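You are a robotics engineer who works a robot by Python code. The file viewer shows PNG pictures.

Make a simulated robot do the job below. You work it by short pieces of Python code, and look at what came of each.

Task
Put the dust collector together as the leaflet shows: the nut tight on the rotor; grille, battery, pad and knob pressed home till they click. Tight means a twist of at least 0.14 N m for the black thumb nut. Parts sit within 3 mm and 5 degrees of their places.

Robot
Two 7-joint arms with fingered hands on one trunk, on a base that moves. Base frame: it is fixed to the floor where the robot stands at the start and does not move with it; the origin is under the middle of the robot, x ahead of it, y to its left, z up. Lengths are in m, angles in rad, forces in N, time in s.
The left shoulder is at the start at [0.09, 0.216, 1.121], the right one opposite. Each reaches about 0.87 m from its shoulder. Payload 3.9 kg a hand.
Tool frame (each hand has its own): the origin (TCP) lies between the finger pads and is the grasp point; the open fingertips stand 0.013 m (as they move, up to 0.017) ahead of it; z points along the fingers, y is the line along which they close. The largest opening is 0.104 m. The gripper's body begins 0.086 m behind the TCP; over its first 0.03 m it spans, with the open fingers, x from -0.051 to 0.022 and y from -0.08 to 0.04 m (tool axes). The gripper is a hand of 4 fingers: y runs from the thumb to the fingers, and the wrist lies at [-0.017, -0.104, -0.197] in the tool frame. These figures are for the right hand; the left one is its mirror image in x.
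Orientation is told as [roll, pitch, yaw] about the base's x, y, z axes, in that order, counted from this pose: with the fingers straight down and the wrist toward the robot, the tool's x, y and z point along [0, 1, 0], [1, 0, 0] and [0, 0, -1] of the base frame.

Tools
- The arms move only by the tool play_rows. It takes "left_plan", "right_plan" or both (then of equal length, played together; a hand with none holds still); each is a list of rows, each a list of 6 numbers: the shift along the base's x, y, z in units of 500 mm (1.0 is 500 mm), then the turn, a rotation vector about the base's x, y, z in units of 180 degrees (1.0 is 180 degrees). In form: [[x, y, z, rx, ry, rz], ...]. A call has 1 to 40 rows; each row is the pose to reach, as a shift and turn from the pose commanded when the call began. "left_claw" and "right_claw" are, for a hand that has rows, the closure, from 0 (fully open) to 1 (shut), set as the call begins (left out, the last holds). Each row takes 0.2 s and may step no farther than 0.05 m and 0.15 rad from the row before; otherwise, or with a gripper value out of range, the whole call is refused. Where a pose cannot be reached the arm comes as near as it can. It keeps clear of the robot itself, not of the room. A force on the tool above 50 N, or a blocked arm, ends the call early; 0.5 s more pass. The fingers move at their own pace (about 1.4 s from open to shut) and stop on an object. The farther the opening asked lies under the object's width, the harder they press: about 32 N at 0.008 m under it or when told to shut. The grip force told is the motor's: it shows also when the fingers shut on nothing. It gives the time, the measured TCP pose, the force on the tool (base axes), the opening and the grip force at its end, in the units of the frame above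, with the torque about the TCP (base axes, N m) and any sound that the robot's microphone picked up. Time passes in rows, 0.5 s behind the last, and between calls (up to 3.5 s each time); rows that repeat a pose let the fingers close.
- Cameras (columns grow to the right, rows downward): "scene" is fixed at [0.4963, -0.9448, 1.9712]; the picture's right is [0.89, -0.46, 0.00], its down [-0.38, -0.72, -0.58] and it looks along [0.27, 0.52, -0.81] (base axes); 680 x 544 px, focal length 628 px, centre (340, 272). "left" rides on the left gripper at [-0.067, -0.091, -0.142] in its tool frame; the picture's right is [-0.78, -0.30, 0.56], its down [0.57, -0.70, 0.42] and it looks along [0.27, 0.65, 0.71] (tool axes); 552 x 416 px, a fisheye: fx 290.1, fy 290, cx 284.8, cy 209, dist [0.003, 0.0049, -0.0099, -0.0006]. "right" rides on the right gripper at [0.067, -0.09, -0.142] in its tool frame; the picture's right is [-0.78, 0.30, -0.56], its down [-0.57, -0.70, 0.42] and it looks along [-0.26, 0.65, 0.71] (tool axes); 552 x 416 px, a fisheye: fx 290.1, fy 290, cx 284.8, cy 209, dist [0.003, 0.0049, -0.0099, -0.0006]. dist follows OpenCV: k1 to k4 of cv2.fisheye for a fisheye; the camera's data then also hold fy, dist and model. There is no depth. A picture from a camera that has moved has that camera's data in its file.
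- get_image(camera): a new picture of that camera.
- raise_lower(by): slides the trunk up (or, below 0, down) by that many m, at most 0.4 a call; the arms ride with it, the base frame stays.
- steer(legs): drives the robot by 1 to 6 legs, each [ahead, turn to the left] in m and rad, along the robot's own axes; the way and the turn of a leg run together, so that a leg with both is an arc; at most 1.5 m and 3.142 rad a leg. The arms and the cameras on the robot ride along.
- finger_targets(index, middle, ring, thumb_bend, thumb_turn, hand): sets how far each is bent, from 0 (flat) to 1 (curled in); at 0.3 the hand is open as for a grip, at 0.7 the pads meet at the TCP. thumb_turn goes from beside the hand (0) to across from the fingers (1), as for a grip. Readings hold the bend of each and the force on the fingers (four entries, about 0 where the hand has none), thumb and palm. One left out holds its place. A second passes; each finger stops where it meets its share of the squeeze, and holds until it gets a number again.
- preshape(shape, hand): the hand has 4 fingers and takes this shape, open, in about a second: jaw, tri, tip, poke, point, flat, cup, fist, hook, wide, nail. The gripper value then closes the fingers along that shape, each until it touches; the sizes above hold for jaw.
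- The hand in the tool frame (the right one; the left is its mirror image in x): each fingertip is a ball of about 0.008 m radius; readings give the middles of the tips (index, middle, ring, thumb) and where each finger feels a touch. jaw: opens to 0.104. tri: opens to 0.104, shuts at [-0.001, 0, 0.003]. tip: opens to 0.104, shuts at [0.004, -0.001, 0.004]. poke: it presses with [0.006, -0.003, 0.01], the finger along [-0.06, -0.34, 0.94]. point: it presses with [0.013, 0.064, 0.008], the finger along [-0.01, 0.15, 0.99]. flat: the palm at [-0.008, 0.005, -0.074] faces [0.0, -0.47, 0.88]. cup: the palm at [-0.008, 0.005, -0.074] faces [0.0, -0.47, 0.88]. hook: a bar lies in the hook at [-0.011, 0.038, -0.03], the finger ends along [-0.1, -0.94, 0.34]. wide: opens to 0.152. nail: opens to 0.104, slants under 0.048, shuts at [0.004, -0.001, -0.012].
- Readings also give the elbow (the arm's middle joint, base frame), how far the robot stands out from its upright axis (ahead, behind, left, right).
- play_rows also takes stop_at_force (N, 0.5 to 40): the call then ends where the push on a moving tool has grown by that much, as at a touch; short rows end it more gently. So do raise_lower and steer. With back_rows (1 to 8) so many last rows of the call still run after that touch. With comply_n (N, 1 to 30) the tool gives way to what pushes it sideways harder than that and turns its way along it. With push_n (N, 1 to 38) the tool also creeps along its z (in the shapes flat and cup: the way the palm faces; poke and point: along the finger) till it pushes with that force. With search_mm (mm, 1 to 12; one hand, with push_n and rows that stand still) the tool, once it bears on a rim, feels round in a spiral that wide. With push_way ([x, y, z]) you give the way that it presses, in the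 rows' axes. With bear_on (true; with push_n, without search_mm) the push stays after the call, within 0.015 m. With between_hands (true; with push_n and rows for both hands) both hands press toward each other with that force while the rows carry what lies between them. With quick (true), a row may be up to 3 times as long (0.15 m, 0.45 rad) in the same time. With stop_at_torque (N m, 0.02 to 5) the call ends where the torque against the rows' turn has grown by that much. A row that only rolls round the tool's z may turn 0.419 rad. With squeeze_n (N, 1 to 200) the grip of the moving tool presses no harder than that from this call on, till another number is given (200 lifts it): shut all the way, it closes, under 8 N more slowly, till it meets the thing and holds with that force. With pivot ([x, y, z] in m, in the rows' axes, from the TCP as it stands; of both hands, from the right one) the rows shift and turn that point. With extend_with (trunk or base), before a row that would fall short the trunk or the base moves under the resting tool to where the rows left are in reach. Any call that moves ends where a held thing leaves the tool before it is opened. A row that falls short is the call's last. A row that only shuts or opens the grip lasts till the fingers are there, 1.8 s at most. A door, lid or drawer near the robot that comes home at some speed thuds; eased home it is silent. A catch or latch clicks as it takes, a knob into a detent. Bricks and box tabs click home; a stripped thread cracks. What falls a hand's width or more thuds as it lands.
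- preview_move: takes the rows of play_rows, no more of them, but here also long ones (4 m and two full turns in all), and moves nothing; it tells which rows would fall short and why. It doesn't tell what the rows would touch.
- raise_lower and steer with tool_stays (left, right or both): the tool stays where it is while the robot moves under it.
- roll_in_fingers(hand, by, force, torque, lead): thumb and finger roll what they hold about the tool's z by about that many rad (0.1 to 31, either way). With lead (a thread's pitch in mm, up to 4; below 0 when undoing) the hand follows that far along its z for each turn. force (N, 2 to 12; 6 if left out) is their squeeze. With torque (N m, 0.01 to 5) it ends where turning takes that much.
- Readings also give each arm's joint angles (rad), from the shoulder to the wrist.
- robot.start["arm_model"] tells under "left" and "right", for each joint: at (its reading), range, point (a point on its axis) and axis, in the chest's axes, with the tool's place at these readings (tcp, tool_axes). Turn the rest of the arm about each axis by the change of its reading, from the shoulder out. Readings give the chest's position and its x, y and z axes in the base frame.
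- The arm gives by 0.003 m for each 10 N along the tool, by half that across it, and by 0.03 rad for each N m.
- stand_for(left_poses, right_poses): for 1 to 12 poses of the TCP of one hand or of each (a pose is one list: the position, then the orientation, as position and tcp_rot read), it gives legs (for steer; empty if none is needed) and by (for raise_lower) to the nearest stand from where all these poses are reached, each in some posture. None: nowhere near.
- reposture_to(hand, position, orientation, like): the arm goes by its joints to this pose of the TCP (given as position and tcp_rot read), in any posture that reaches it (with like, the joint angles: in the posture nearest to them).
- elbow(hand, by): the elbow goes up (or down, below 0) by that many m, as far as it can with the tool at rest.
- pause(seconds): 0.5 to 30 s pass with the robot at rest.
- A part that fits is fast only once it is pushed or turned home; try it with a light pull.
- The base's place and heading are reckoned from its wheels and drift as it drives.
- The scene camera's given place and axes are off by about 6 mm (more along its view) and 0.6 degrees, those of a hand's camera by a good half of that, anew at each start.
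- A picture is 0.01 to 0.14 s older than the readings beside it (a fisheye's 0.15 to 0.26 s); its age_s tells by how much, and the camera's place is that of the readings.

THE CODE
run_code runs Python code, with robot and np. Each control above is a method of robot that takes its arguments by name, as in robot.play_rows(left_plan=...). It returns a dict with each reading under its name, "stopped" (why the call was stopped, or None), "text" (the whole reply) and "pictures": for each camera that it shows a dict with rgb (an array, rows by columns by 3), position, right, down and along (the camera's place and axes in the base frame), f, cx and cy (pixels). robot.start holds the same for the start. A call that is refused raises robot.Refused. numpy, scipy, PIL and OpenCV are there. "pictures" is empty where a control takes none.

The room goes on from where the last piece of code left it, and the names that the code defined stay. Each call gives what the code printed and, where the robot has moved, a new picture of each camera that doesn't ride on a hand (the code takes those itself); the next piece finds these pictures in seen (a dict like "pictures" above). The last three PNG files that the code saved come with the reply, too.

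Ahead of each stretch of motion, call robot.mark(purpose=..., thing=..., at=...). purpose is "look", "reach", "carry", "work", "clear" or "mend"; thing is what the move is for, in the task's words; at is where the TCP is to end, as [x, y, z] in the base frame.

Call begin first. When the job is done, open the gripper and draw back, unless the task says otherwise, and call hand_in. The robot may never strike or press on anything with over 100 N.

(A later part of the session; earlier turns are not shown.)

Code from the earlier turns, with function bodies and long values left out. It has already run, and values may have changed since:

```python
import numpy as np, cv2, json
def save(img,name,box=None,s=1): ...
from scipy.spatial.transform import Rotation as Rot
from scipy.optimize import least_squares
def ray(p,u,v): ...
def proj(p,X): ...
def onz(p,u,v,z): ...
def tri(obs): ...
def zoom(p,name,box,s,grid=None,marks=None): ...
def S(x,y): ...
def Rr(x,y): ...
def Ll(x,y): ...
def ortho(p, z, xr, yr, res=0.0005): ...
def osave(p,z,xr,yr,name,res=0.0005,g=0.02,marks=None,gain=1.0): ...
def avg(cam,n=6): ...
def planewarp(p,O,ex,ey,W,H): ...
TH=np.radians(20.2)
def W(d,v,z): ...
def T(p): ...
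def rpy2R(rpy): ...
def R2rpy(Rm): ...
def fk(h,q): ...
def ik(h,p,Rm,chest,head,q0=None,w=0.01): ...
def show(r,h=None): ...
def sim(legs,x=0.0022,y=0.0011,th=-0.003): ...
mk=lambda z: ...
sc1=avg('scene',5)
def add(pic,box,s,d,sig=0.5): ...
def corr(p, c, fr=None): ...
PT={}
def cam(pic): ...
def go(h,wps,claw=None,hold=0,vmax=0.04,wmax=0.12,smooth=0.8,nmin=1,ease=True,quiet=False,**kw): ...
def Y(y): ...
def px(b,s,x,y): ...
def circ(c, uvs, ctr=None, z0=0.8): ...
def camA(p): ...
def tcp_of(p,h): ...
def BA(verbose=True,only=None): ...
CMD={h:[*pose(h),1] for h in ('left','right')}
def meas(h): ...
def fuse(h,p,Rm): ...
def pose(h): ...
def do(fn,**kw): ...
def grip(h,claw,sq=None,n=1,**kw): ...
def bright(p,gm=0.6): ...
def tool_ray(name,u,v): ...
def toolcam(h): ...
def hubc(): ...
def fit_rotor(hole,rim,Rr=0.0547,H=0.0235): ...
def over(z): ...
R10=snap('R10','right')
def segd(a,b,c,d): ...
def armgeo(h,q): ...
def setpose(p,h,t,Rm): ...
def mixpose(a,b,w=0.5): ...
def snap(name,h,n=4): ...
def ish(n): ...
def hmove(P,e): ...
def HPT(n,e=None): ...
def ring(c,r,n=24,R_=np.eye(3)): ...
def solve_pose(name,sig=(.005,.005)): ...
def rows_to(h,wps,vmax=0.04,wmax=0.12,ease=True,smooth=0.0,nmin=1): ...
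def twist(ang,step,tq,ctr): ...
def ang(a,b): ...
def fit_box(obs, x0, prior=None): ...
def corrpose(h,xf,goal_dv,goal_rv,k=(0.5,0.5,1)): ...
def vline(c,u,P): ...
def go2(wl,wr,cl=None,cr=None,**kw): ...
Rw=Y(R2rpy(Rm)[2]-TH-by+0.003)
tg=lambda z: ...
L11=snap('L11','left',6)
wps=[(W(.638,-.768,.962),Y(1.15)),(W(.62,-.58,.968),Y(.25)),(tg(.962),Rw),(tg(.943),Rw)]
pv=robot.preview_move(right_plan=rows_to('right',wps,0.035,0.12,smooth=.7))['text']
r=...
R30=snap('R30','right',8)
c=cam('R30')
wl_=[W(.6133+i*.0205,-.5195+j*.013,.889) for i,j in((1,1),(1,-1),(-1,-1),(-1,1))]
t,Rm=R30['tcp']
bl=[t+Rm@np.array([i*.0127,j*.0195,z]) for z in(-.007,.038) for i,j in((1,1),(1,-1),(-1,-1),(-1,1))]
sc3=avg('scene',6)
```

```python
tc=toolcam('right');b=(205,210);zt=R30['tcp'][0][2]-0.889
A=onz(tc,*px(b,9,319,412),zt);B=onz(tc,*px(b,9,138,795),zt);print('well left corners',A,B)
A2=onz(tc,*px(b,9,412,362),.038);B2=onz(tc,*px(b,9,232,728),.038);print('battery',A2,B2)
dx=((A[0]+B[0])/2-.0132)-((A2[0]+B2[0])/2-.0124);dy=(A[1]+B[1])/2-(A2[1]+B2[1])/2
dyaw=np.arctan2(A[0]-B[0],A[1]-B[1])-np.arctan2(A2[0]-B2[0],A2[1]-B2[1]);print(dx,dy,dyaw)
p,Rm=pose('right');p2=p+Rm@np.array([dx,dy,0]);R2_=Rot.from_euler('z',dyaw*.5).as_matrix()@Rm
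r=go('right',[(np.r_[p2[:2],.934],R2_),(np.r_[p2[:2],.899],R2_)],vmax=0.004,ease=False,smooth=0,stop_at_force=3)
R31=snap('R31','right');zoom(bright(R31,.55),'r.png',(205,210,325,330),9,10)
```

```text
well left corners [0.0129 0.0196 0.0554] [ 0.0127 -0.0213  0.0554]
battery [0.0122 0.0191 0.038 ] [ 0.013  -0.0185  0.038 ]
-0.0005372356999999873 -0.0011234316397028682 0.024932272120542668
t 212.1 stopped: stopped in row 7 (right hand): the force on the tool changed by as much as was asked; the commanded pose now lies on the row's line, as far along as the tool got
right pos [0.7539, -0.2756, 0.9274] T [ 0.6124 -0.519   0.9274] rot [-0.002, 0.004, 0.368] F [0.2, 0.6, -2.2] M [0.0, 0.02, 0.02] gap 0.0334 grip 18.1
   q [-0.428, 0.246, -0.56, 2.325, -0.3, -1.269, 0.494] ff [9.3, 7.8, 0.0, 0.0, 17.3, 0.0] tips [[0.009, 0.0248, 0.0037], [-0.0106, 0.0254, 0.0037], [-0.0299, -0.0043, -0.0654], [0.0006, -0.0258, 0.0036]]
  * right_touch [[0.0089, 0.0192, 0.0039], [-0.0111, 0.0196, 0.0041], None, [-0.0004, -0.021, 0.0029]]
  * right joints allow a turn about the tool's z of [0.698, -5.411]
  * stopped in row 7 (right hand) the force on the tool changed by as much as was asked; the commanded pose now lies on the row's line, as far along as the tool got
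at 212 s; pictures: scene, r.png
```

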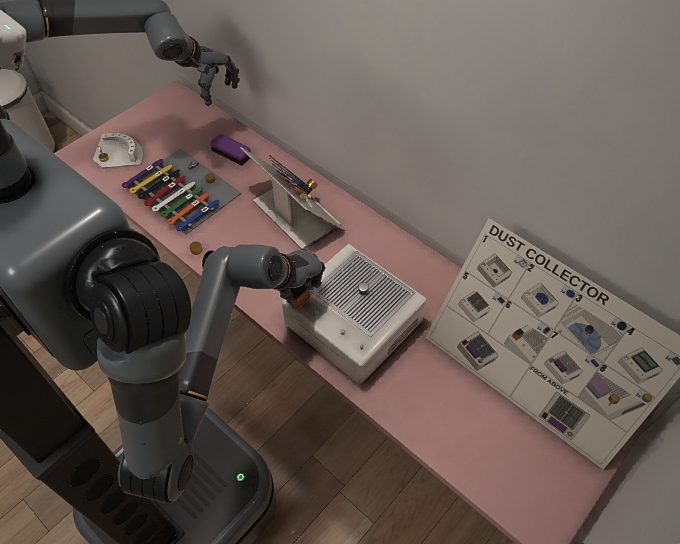

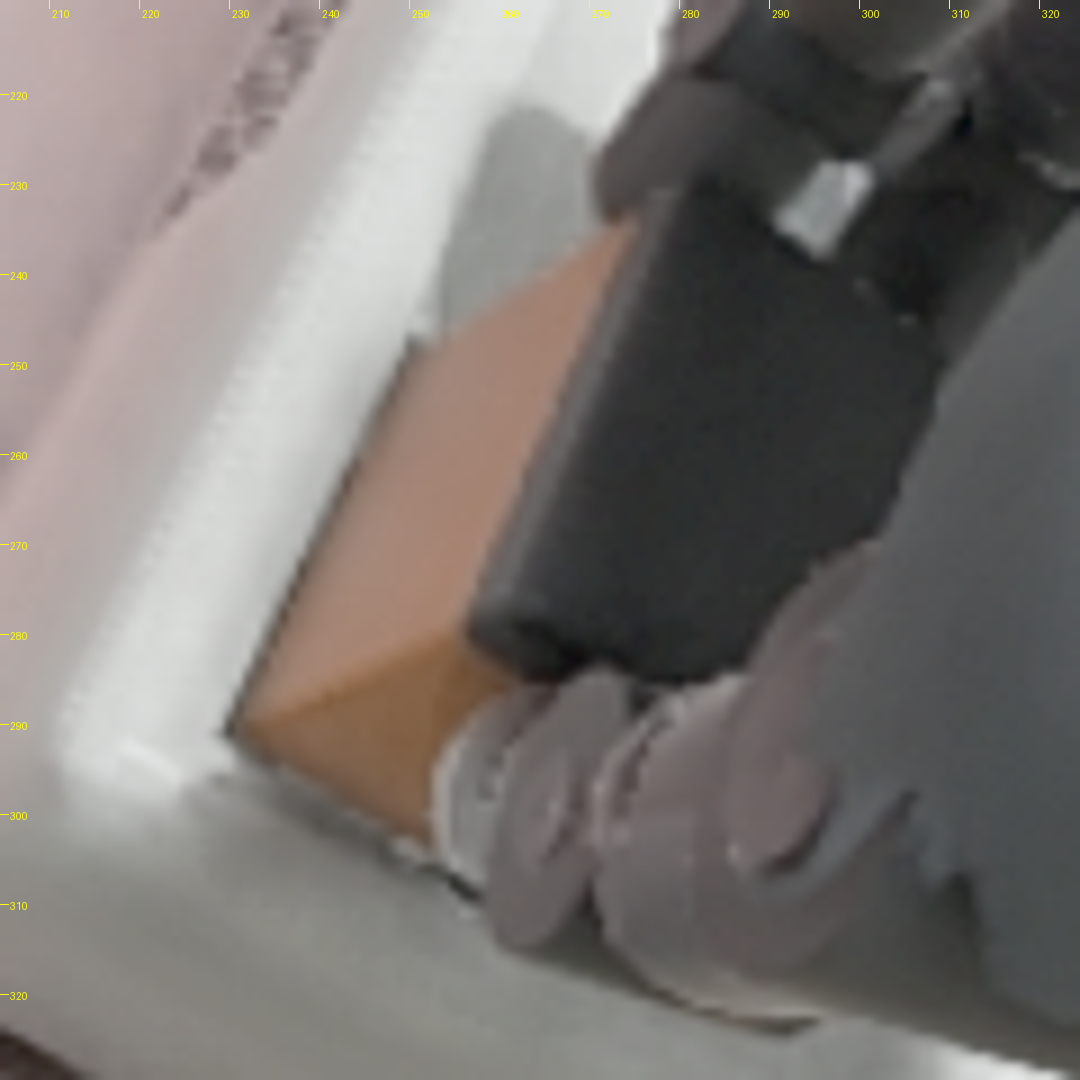

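```python
p,Rm=pose('right');sh=Rm@np.array([.0008,0,0])
rows=[[float(a) for a in np.r_[sh*min(1,(i+1)/3)/.5,0,0,0]] for i in range(6)]
r=do('play_rows',right_plan=rows,push_n=4,push_way=[0,0,-1]);show(r,'right')
R32=snap('R32','right');zoom(bright(R32,.55),'r.png',(205,210,325,330),9,10)
```

```text
t 213.5 stopped: None
right pos [0.7535, -0.2762, 0.9213] T [ 0.6118 -0.5194  0.9213] rot [0.0, 0.004, 0.368] F [-2.3, 0.4, 1.6] M [0.02, 0.04, 0.01] gap 0.0328 grip 18.1
   q [-0.433, 0.246, -0.56, 2.306, -0.304, -1.246, 0.499] ff [7.8, 8.5, 0.0, 0.1, 18.1, 0.1] tips [[0.009, 0.0248, 0.0037], [-0.0106, 0.0254, 0.0037], [-0.0299, -0.0043, -0.0654], [-0.0012, -0.0261, 0.004]]
  * left_mean force [-0.14, -0.06, 0.36]
  * right_mean force [-1.2, 0.21, 0.51]
  * right_touch [[0.0091, 0.0196, 0.0043], [-0.0109, 0.02, 0.0046], None, [-0.0003, -0.0198, 0.0024]]
  * right joints allow a turn about the tool's z of [0.698, -5.411]
at 214 s; pictures: scene, r.png
```

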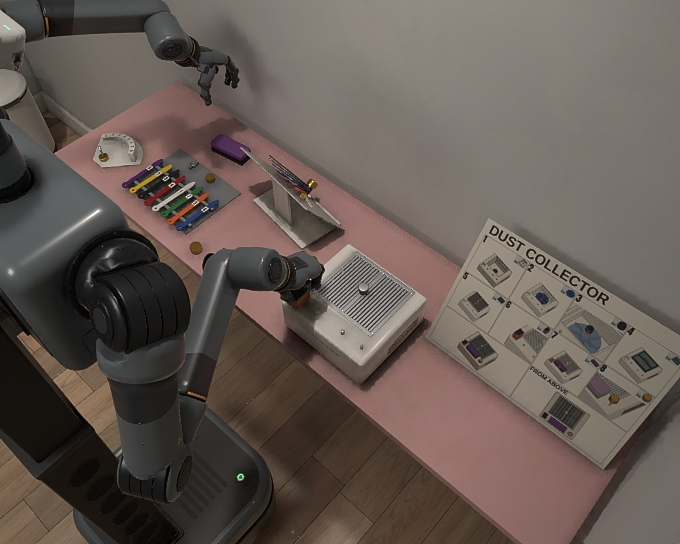

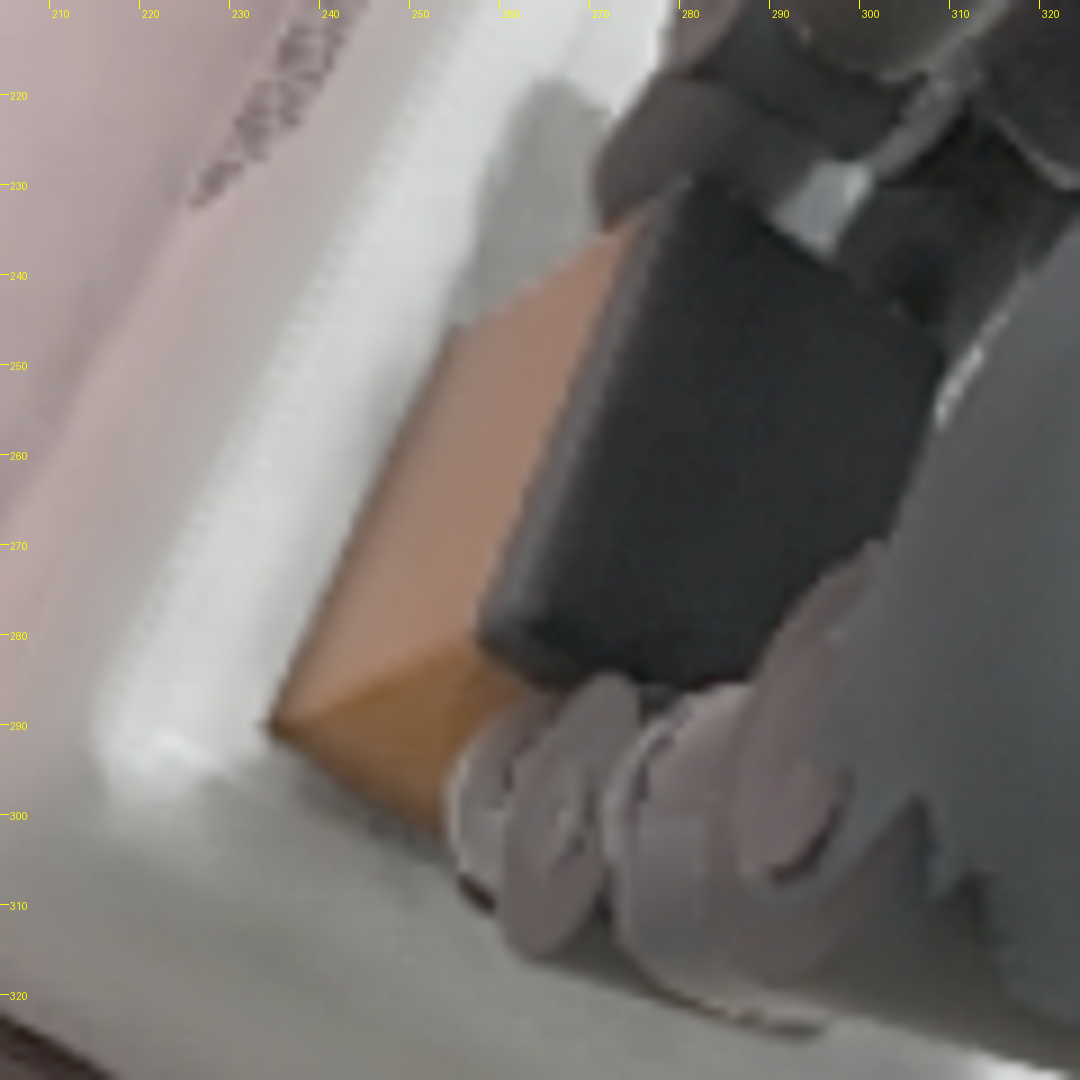

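```python
robot.mark(purpose='work',thing='battery',at=[0.753,-0.276,0.905])
rows=[[-.0004/.5,0,0,0,0,0]]*9
r=do('play_rows',right_plan=rows,push_n=10,push_way=[0,0,-1]);show(r,'right')
R33=snap('R33','right');zoom(bright(R33,.55),'r.png',(205,210,325,330),9,10)
```

```text
t 215.5 stopped: None
right pos [0.7524, -0.2746, 0.9108] T [ 0.6113 -0.5175  0.9108] rot [-0.001, 0.001, 0.369] F [-0.5, -1.0, 8.6] M [-0.01, 0.03, 0.02] gap 0.0333 grip 17.8
   q [-0.442, 0.246, -0.562, 2.283, -0.312, -1.213, 0.508] ff [8.3, 8.8, 0.0, 0.0, 18.8, 0.1] tips [[0.009, 0.0248, 0.0037], [-0.0106, 0.0254, 0.0037], [-0.0299, -0.0043, -0.0654], [-0.0007, -0.0254, 0.0033]]
  * left_mean force [0.08, -0.13, -0.33]
  * right_mean force [-0.71, -0.21, 4.37]
  * right_touch [[0.0081, 0.0208, 0.0044], [-0.0109, 0.0201, 0.0041], None, [0.001, -0.0201, 0.0038]]
  * right joints allow a turn about the tool's z of [0.524, -5.411]
at 216 s; pictures: scene, r.png
```

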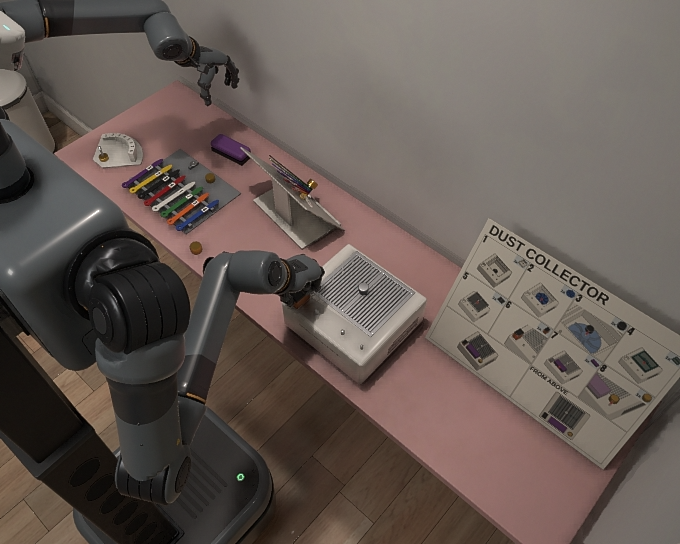

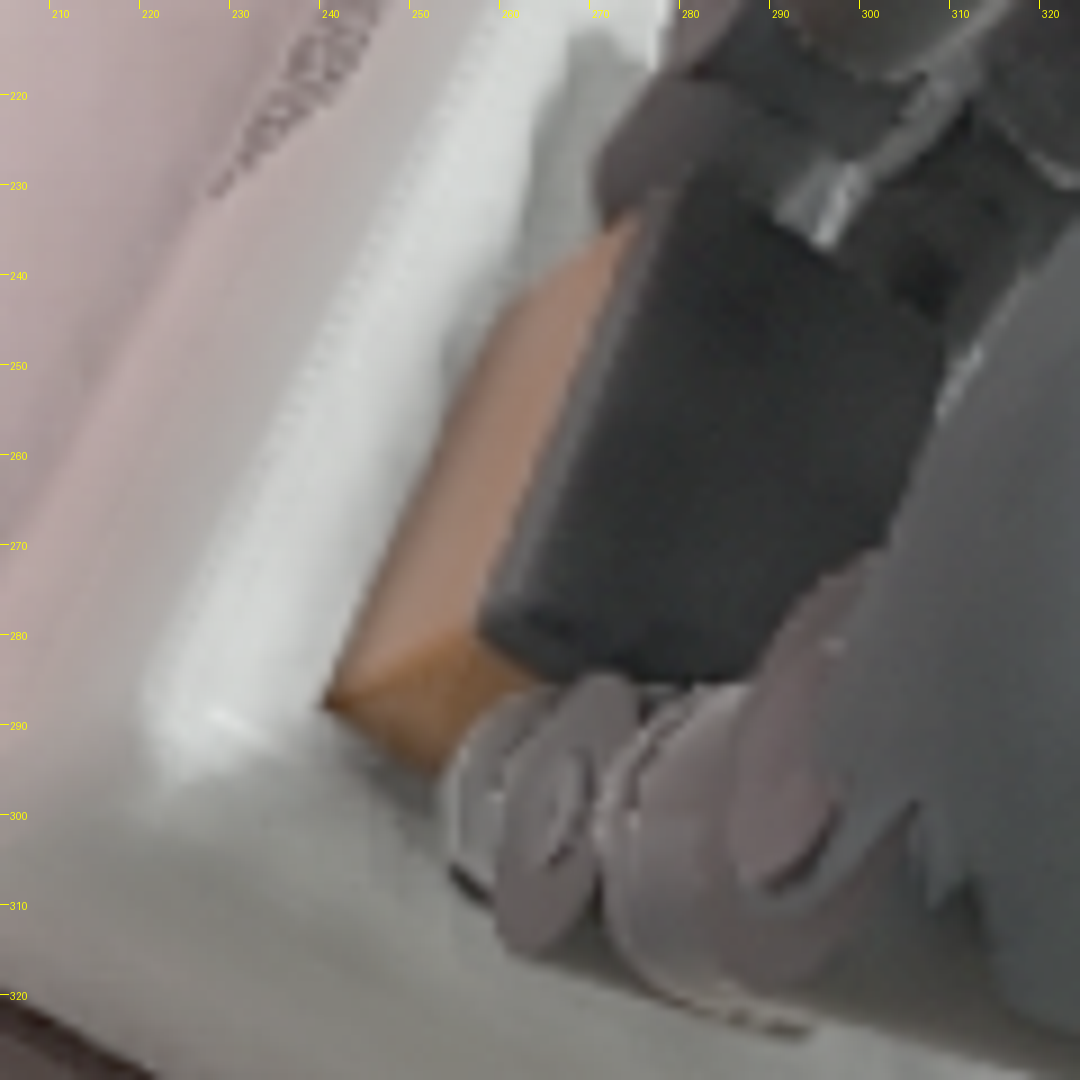

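```python
r=do('play_rows',right_plan=[[0.]*6]*7,push_n=18,push_way=[0,0,-1],right_claw=1.0,squeeze_n=30);show(r,'right')
R34=snap('R34','right');zoom(bright(R34,.55),'r.png',(205,210,325,330),9,10)
```

```text
t 217.3 stopped: None
right pos [0.7542, -0.2751, 0.9027] T [ 0.6128 -0.5186  0.9027] rot [0.001, -0.001, 0.369] F [-2.1, -2.6, 16.4] M [-0.03, 0.19, 0.01] gap 0.0319 grip 30.3
   q [-0.447, 0.248, -0.559, 2.257, -0.312, -1.183, 0.515] ff [15.1, 13.9, 0.1, 0.0, 36.7, 0.0] tips [[0.0095, 0.0238, 0.0038], [-0.0113, 0.0243, 0.0024], [-0.0299, -0.0043, -0.0654], [-0.0007, -0.0254, 0.0033]]
  * left_mean force [0.16, -0.16, 0.09]
  * right_mean force [-1.97, -0.88, 11.2]
  * right_touch [[0.0096, 0.0203, 0.004], [-0.0113, 0.0184, 0.0034], None, [-0.0003, -0.0226, 0.0048]]
  * right joints allow a turn about the tool's z of [0.524, -5.411]
  * heard snap
at 217 s; pictures: scene, r.png
```

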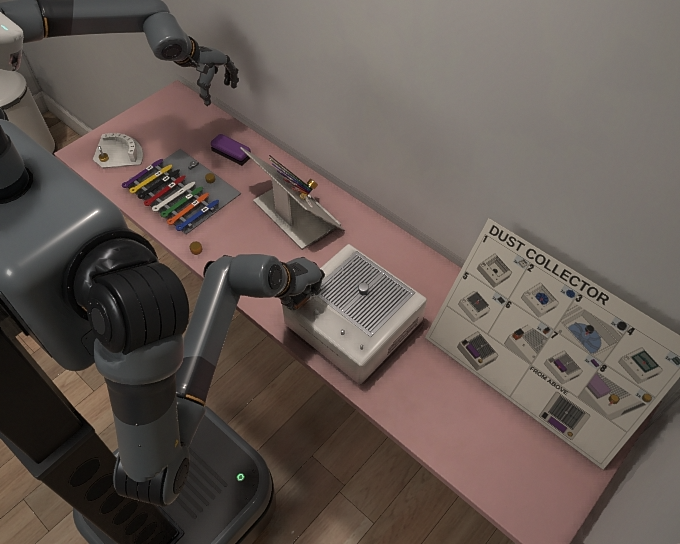

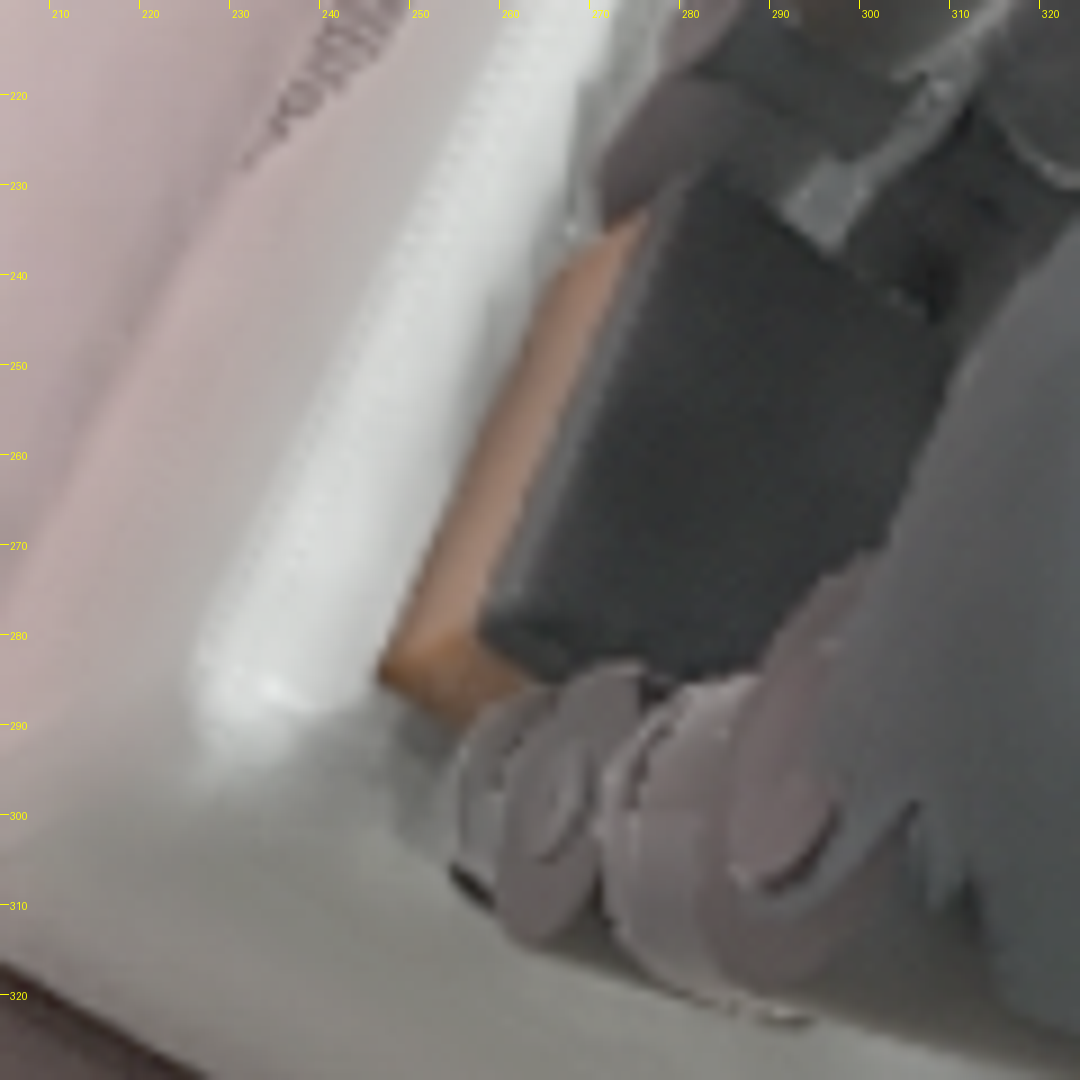

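```python
dz=0.0058
r=do('play_rows',right_plan=[[0,0,dz*.6/.5,0,0,0],[0,0,dz/.5,0,0,0],[0,0,dz/.5,0,0,0]]);show(r,'right')
```

```text
t 217.9 stopped: None
right pos [0.7542, -0.2751, 0.903] T [ 0.6128 -0.5186  0.903 ] rot [-0.001, 0.002, 0.369] F [-0.7, -0.7, 4.8] M [0.03, -0.02, 0.0] gap 0.0311 grip 30.2
   q [-0.449, 0.248, -0.56, 2.264, -0.316, -1.189, 0.513] ff [15.0, 14.0, 0.0, 0.0, 29.7, 0.1] tips [[0.0095, 0.0238, 0.0038], [-0.0113, 0.0243, 0.0024], [-0.0299, -0.0043, -0.0654], [-0.0007, -0.0254, 0.0033]]
  * right_touch [[0.0085, 0.0199, 0.0041], [-0.0109, 0.0191, 0.0031], None, [0.0, -0.0216, 0.0035]]
  * right joints allow a turn about the tool's z of [0.524, -5.411]
at 218 s; pictures: scene
```

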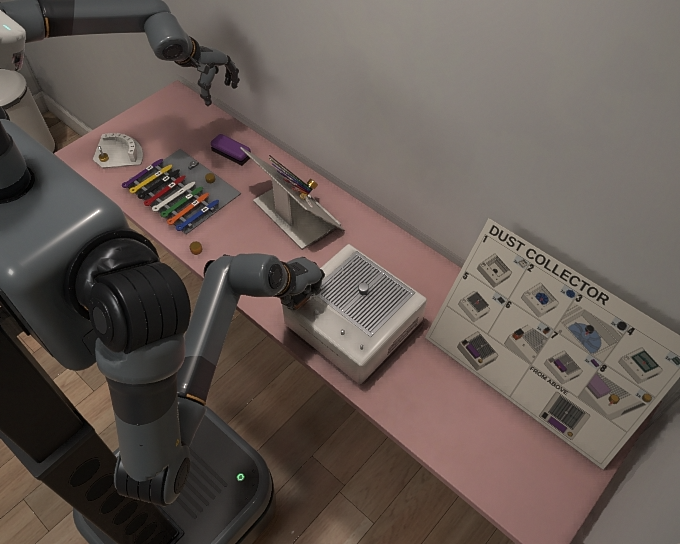

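```python
r=do('play_rows',right_plan=[[0,0,.0042/.5,0,0,0]]*2);show(r,'right')
b=(270,220);zoom(bright(L11,.7),'l.png',(280,225,430,345),8,10)
```

```text
t 218.5 stopped: None
right pos [0.7535, -0.275, 0.9044] T [ 0.6122 -0.5183  0.9044] rot [-0.002, 0.006, 0.367] F [-0.3, -1.0, -4.8] M [0.01, -0.04, -0.01] gap 0.0303 grip 30.3
   q [-0.447, 0.246, -0.562, 2.265, -0.316, -1.197, 0.513] ff [14.1, 12.9, 0.0, 0.0, 27.9, 0.1] tips [[0.0095, 0.0238, 0.0038], [-0.0113, 0.0243, 0.0024], [-0.0299, -0.0043, -0.0654], [-0.0007, -0.0254, 0.0033]]
  * right_touch [[0.0093, 0.0203, 0.004], [-0.0109, 0.0192, 0.0034], None, [0.0001, -0.0211, 0.0024]]
  * right joints allow a turn about the tool's z of [0.524, -5.411]
at 219 s; pictures: scene, l.png
```

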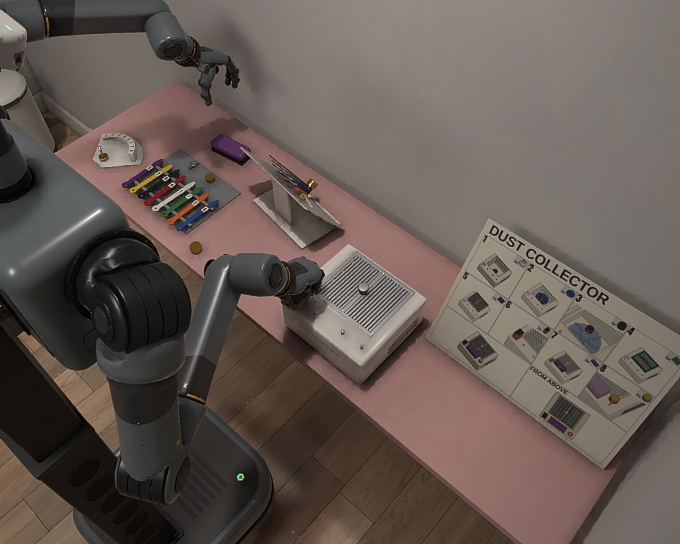

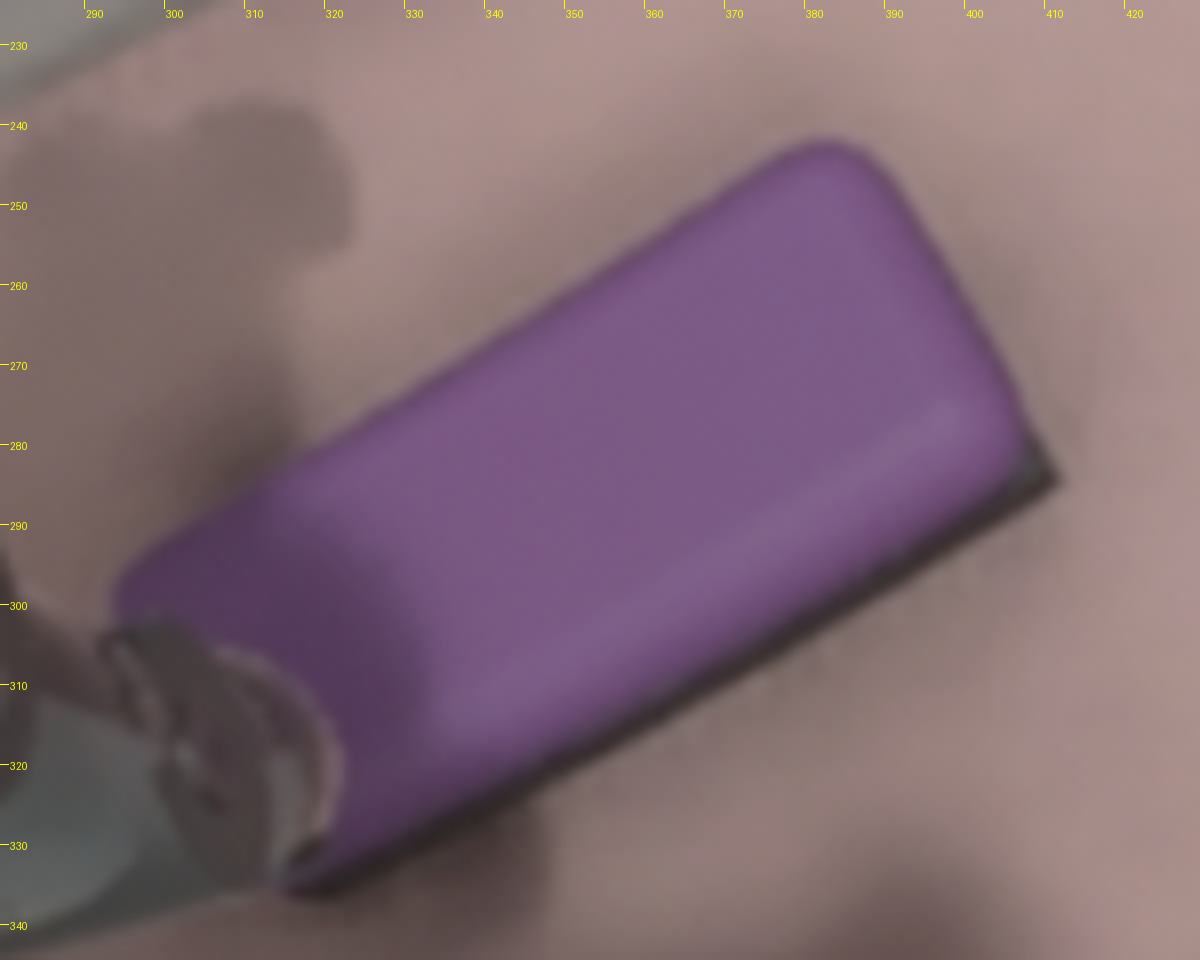

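```python
robot.mark(purpose='clear',thing='battery',at=[float(a) for a in W(.62,-.86,1.0)])
r=do('play_rows',right_plan=[[0,0,-.0015/.5,0,0,0]]*3,right_claw=0.5);show(r,'right')
CMD['right']=[*meas('right'),1]
L12=snap('L12','left',6);zoom(bright(L12,.7),'l.png',(290,225,440,345),8,10)
c=cam('L11');b=(280,225)
print('near foot',[np.round(T(onz(c,*px(b,8,*q),0.80)),4) for q in[(330,897),(700,690),(1062,482)]])
for z in (.822,.828):
    print(z,'far',[np.round(T(onz(c,*px(b,8,*q),z)),4) for q in[(150,548),(450,362),(770,160)]],'right',[np.round(T(onz(c,*px(b,8,*q),z)),4) for q in[(915,205),(1000,355)]],'left',np.round(T(onz(c,*px(b,8,111,605),z)),4))
zoom(bright(sc1,.7),'a.png',(200,125,260,175),16,10)
zoom(bright(R10,.7),'r.png',(225,0,270,45),16,10)
```

```text
t 219.6 stopped: None
right pos [0.7537, -0.2746, 0.9045] T [ 0.6125 -0.518   0.9045] rot [-0.002, 0.004, 0.367] F [0.2, 0.1, -0.3] M [-0.01, -0.03, 0.04] gap 0.0513 grip 0.1
   q [-0.447, 0.246, -0.562, 2.264, -0.314, -1.192, 0.513] ff [0.0, 0.1, 0.1, 0.1, 0.0, 0.1] tips [[0.0106, 0.0346, 0.004], [-0.0116, 0.0334, 0.0042], [-0.0301, -0.0069, -0.0599], [-0.0001, -0.0349, 0.0029]]
  * left_mean force [-0.06, -0.12, 0.21]
  * right_mean force [0.04, -0.56, -0.13]
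  * right joints allow a turn about the tool's z of [0.524, -5.411]
near foot [array([0.8354, 0.033 , 0.8   ]), array([ 0.8441, -0.0201,  0.8   ]), array([ 0.8501, -0.0687,  0.8   ])]
0.822 far [array([0.8805, 0.0357, 0.822 ]), array([ 0.8875, -0.0089,  0.822 ]), array([ 0.8935, -0.0534,  0.822 ])] right [array([ 0.8806, -0.067 ,  0.822 ]), array([ 0.8603, -0.0696,  0.822 ])] left [0.8753 0.0428 0.822 ]
0.828 far [array([0.878 , 0.0326, 0.828 ]), array([ 0.8849, -0.011 ,  0.828 ]), array([ 0.8908, -0.0544,  0.828 ])] right [array([ 0.8781, -0.0677,  0.828 ]), array([ 0.8583, -0.0701,  0.828 ])] left [0.8729 0.0395 0.828 ]
at 220 s; pictures: scene, l.png, a.png, r.png
```

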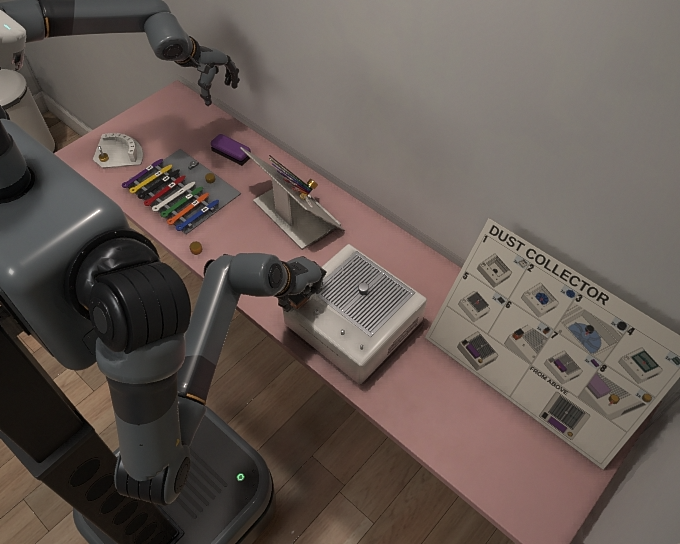

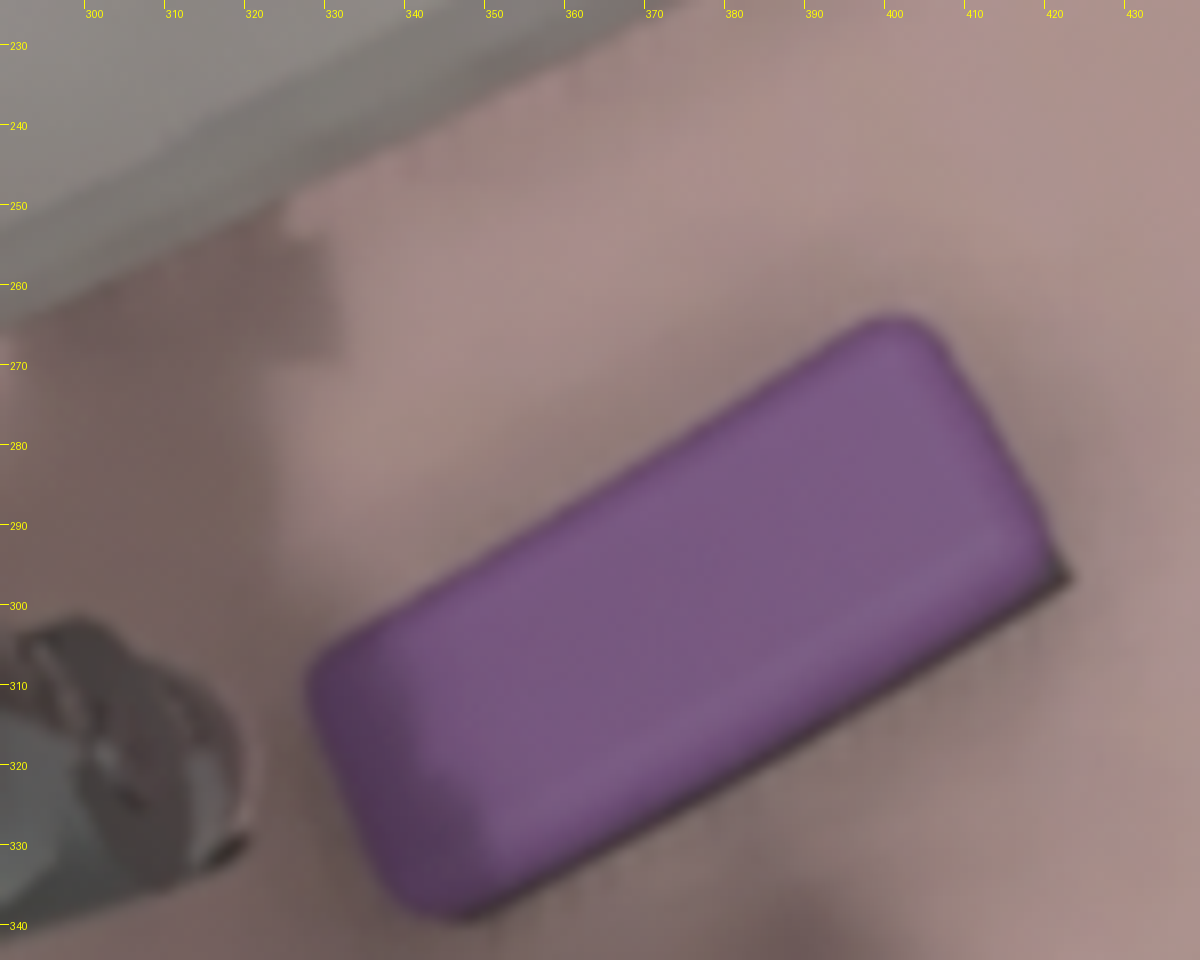

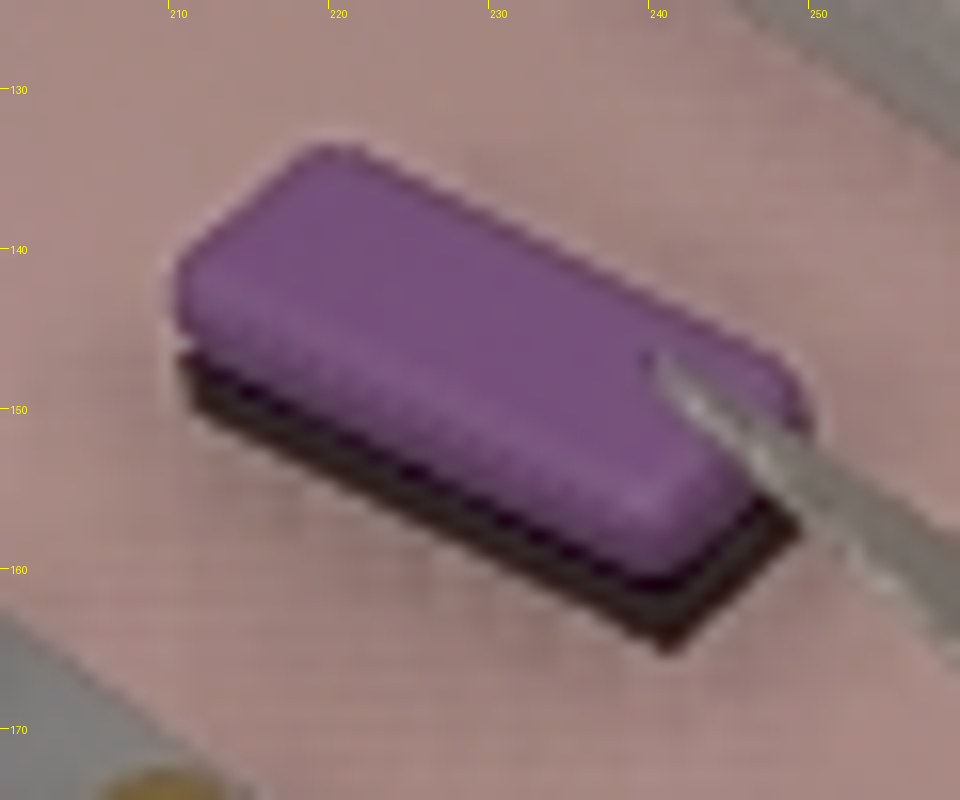

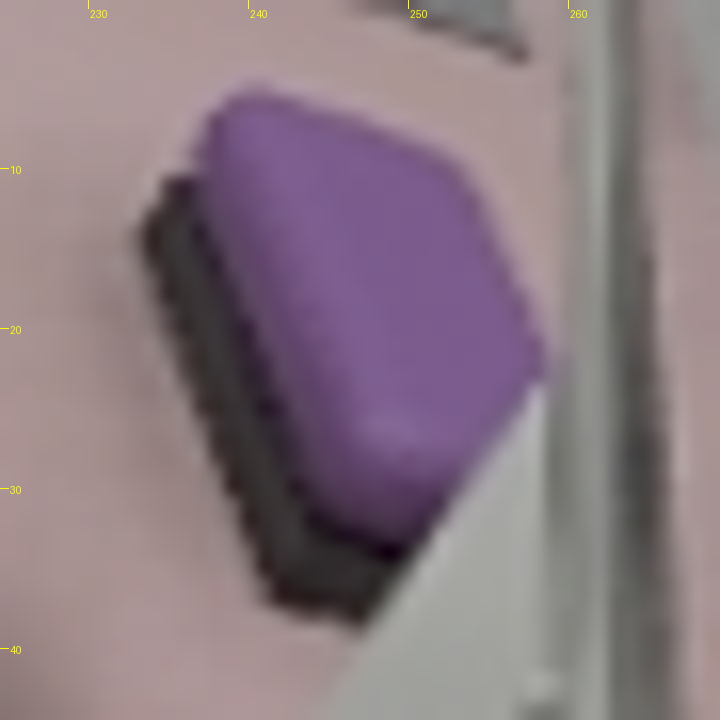

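```python
RT=Rot.from_euler('z',TH).as_matrix()
def sd_box(P,half,rho):
    q=np.abs(P)-(np.array(half)-rho);return np.linalg.norm(np.maximum(q,0),axis=1)+np.minimum(q.max(1),0)-rho
def ray_min(c,u,ctr,Rb_,half,rho):
    o,d=ray(c,*u);t0=(ctr-o)@d;ts=t0+np.linspace(-.08,.08,641)
    return sd_box((o+ts[:,None]*d-ctr)@Rb_,half,rho).min()
sil_c=[('L11',px((280,225),8,*q)) for q in[(150,548),(450,362),(770,160),(828,139),(915,205),(1000,355),(111,605)]]+\
[('L12',px((290,225),8,*q)) for q in[(350,632),(600,482),(840,330),(895,312),(960,375),(1035,505),(303,690),(335,790),(385,885)]]+\
[('sc1',px((200,125),16,*q)) for q in[(215,222),(285,162),(335,142),(450,197),(700,318),(170,290),(805,395)]]
sil_f=[('L11',px((280,225),8,*q)) for q in[(350,888),(700,690),(1050,490),(1048,455)]]+[('L12',px((290,225),8,*q)) for q in[(500,908),(800,738),(1065,584),(1062,558)]]+\
[('sc1',px((200,125),16,*q)) for q in[(210,418),(450,545),(655,650),(700,632),(790,542),(180,370)]]
cs={k:cam(k) for k in('L11','L12','sc1')}
def fpad(x):
    Rb_=RT@Rot.from_euler('z',x[2]).as_matrix();r=[]
    for k,u in sil_c:
        sh=W(x[9],x[10],0) if k=='sc1' else 0
        r.append(ray_min(cs[k],u,W(x[0],x[1],.8+(x[5]+x[6])/2)+sh,Rb_,[x[3],x[4],(x[6]-x[5])/2],x[7]))
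    for k,u in sil_f:
        sh=W(x[9],x[10],0) if k=='sc1' else 0
        r.append(ray_min(cs[k],u,W(x[0],x[1],.8+x[5]/2)+sh,Rb_,[x[3]-x[8],x[4]-x[8],x[5]/2],.0005))
    return np.r_[np.array(r)/.0005,(x[5]-.011)/.002,(x[7]-.007)/.002,x[8]/.002,x[9]/.003,x[10]/.003]
s=least_squares(fpad,[.864,-.014,.15,.022,.055,.011,.03,.007,.001,0,0],x_scale=.001,diff_step=None);print(s.x,np.round(s.fun,1));xpad=s.x
```

```text
[ 0.8633 -0.0147  0.1458  0.0222  0.0535  0.0106  0.0338  0.0087  0.0015
 -0.0015  0.    ] [-0.5  0.3 -0.6 -0.3  1.3  0.4 -0.3 -0.4  0.3  0.5  0.1 -0.5 -0.7  0.1
  1.1 -1.2  0.2  0.1 -0.  -0.4  0.6  0.   0.4  0.4 -1.4  0.6 -0.5  0.4
 -1.3  0.2  0.  -0.4  0.8  0.8  0.6 -0.9 -0.1 -0.2  0.9  0.8 -0.5  0. ]
at 220 s; pictures: none, as the robot has not moved
```

```python
robot.mark(purpose='reach',thing='pad',at=[float(a) for a in W(.8633,-.0147,.826)])
pc=W(xpad[0],xpad[1],0);Rpd=Y(xpad[2]);offp=np.array([.001,-.001,0])
tg=lambda z:np.r_[pc[:2],z]-Rpd@offp
p,_=pose('right')
wr=[(p+[0,0,.05],None),(W(.615,-.60,.99),Y(.2)),(W(.62,-.86,1.0),Y(1.0))]
wl=[(tg(.90),Rpd),(tg(.852),Rpd)]
r=go2(wl,wr,cl=0.42,vmax=0.04,smooth=0.8)
r=go('left',[(tg(.8265),Rpd)],vmax=0.005,ease=False,stop_at_force=2.5)
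R35=snap('R35','right');zoom(bright(R35,.9),'r.png',(120,30,330,220),5,20,proj(cam('R35'),[HPT(k) for k in('stud1','stud2','stud3','v1','v2','v3','v4')]))
L13=snap('L13','left');zoom(bright(L13,.7),'l.png',(200,170,400,350),5,20)
```

```text
t 222.9 stopped: None
left pos [0.8151, 0.2828, 0.8539] T [ 0.8626 -0.016   0.8539] rot [0.003, 0.002, 0.503] F [0.5, 0.1, -0.1] M [-0.02, 0.02, -0.01] gap 0.0597 grip 0.0
   q [0.902, 1.049, -1.335, 1.086, -2.014, 0.487, -2.482] ff [0.0, 0.0, 0.0, 0.0, 0.1, 0.0] tips [[-0.0103, 0.0376, 0.0045], [0.0113, 0.0384, 0.0044], [0.0299, -0.0067, -0.0532], [0.0001, -0.0389, 0.0027]]
right pos [0.8803, -0.5937, 0.9967] T [ 0.6212 -0.8611  0.9967] rot [-0.001, -0.007, 1.353] F [-0.3, -1.0, 0.2] M [-0.02, 0.02, -0.03] gap 0.052 grip 0.1
   q [-0.176, 0.726, 0.583, 1.836, 1.407, -1.73, -1.089] ff [0.0, 0.0, 0.1, 0.0, 0.0, 0.1] tips [[0.0106, 0.0346, 0.004], [-0.0116, 0.0334, 0.0042], [-0.0307, -0.0068, -0.0543], [-0.0005, -0.034, 0.0024]]
  * left joints allow a turn about the tool's z of [0.0, -1.571]
  * right joints allow a turn about the tool's z of [5.236, -2.443]
t 224.5 stopped: None
left pos [0.8154, 0.2859, 0.8277] T [ 0.864  -0.0132  0.8277] rot [0.001, 0.004, 0.494] F [0.5, -0.9, -0.5] M [0.02, -0.04, 0.02] gap 0.0597 grip 0.2
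   q [0.874, 0.981, -1.34, 0.979, -1.97, 0.429, -2.555] ff [0.0, 0.1, 0.1, 0.0, 0.1, 0.0] tips [[-0.0103, 0.0376, 0.0045], [0.0113, 0.0384, 0.0044], [0.0299, -0.0067, -0.0532], [0.0001, -0.0389, 0.0027]]
  * left joints allow a turn about the tool's z of [0.0, -1.396]
at 225 s; pictures: scene, r.png, l.png
```

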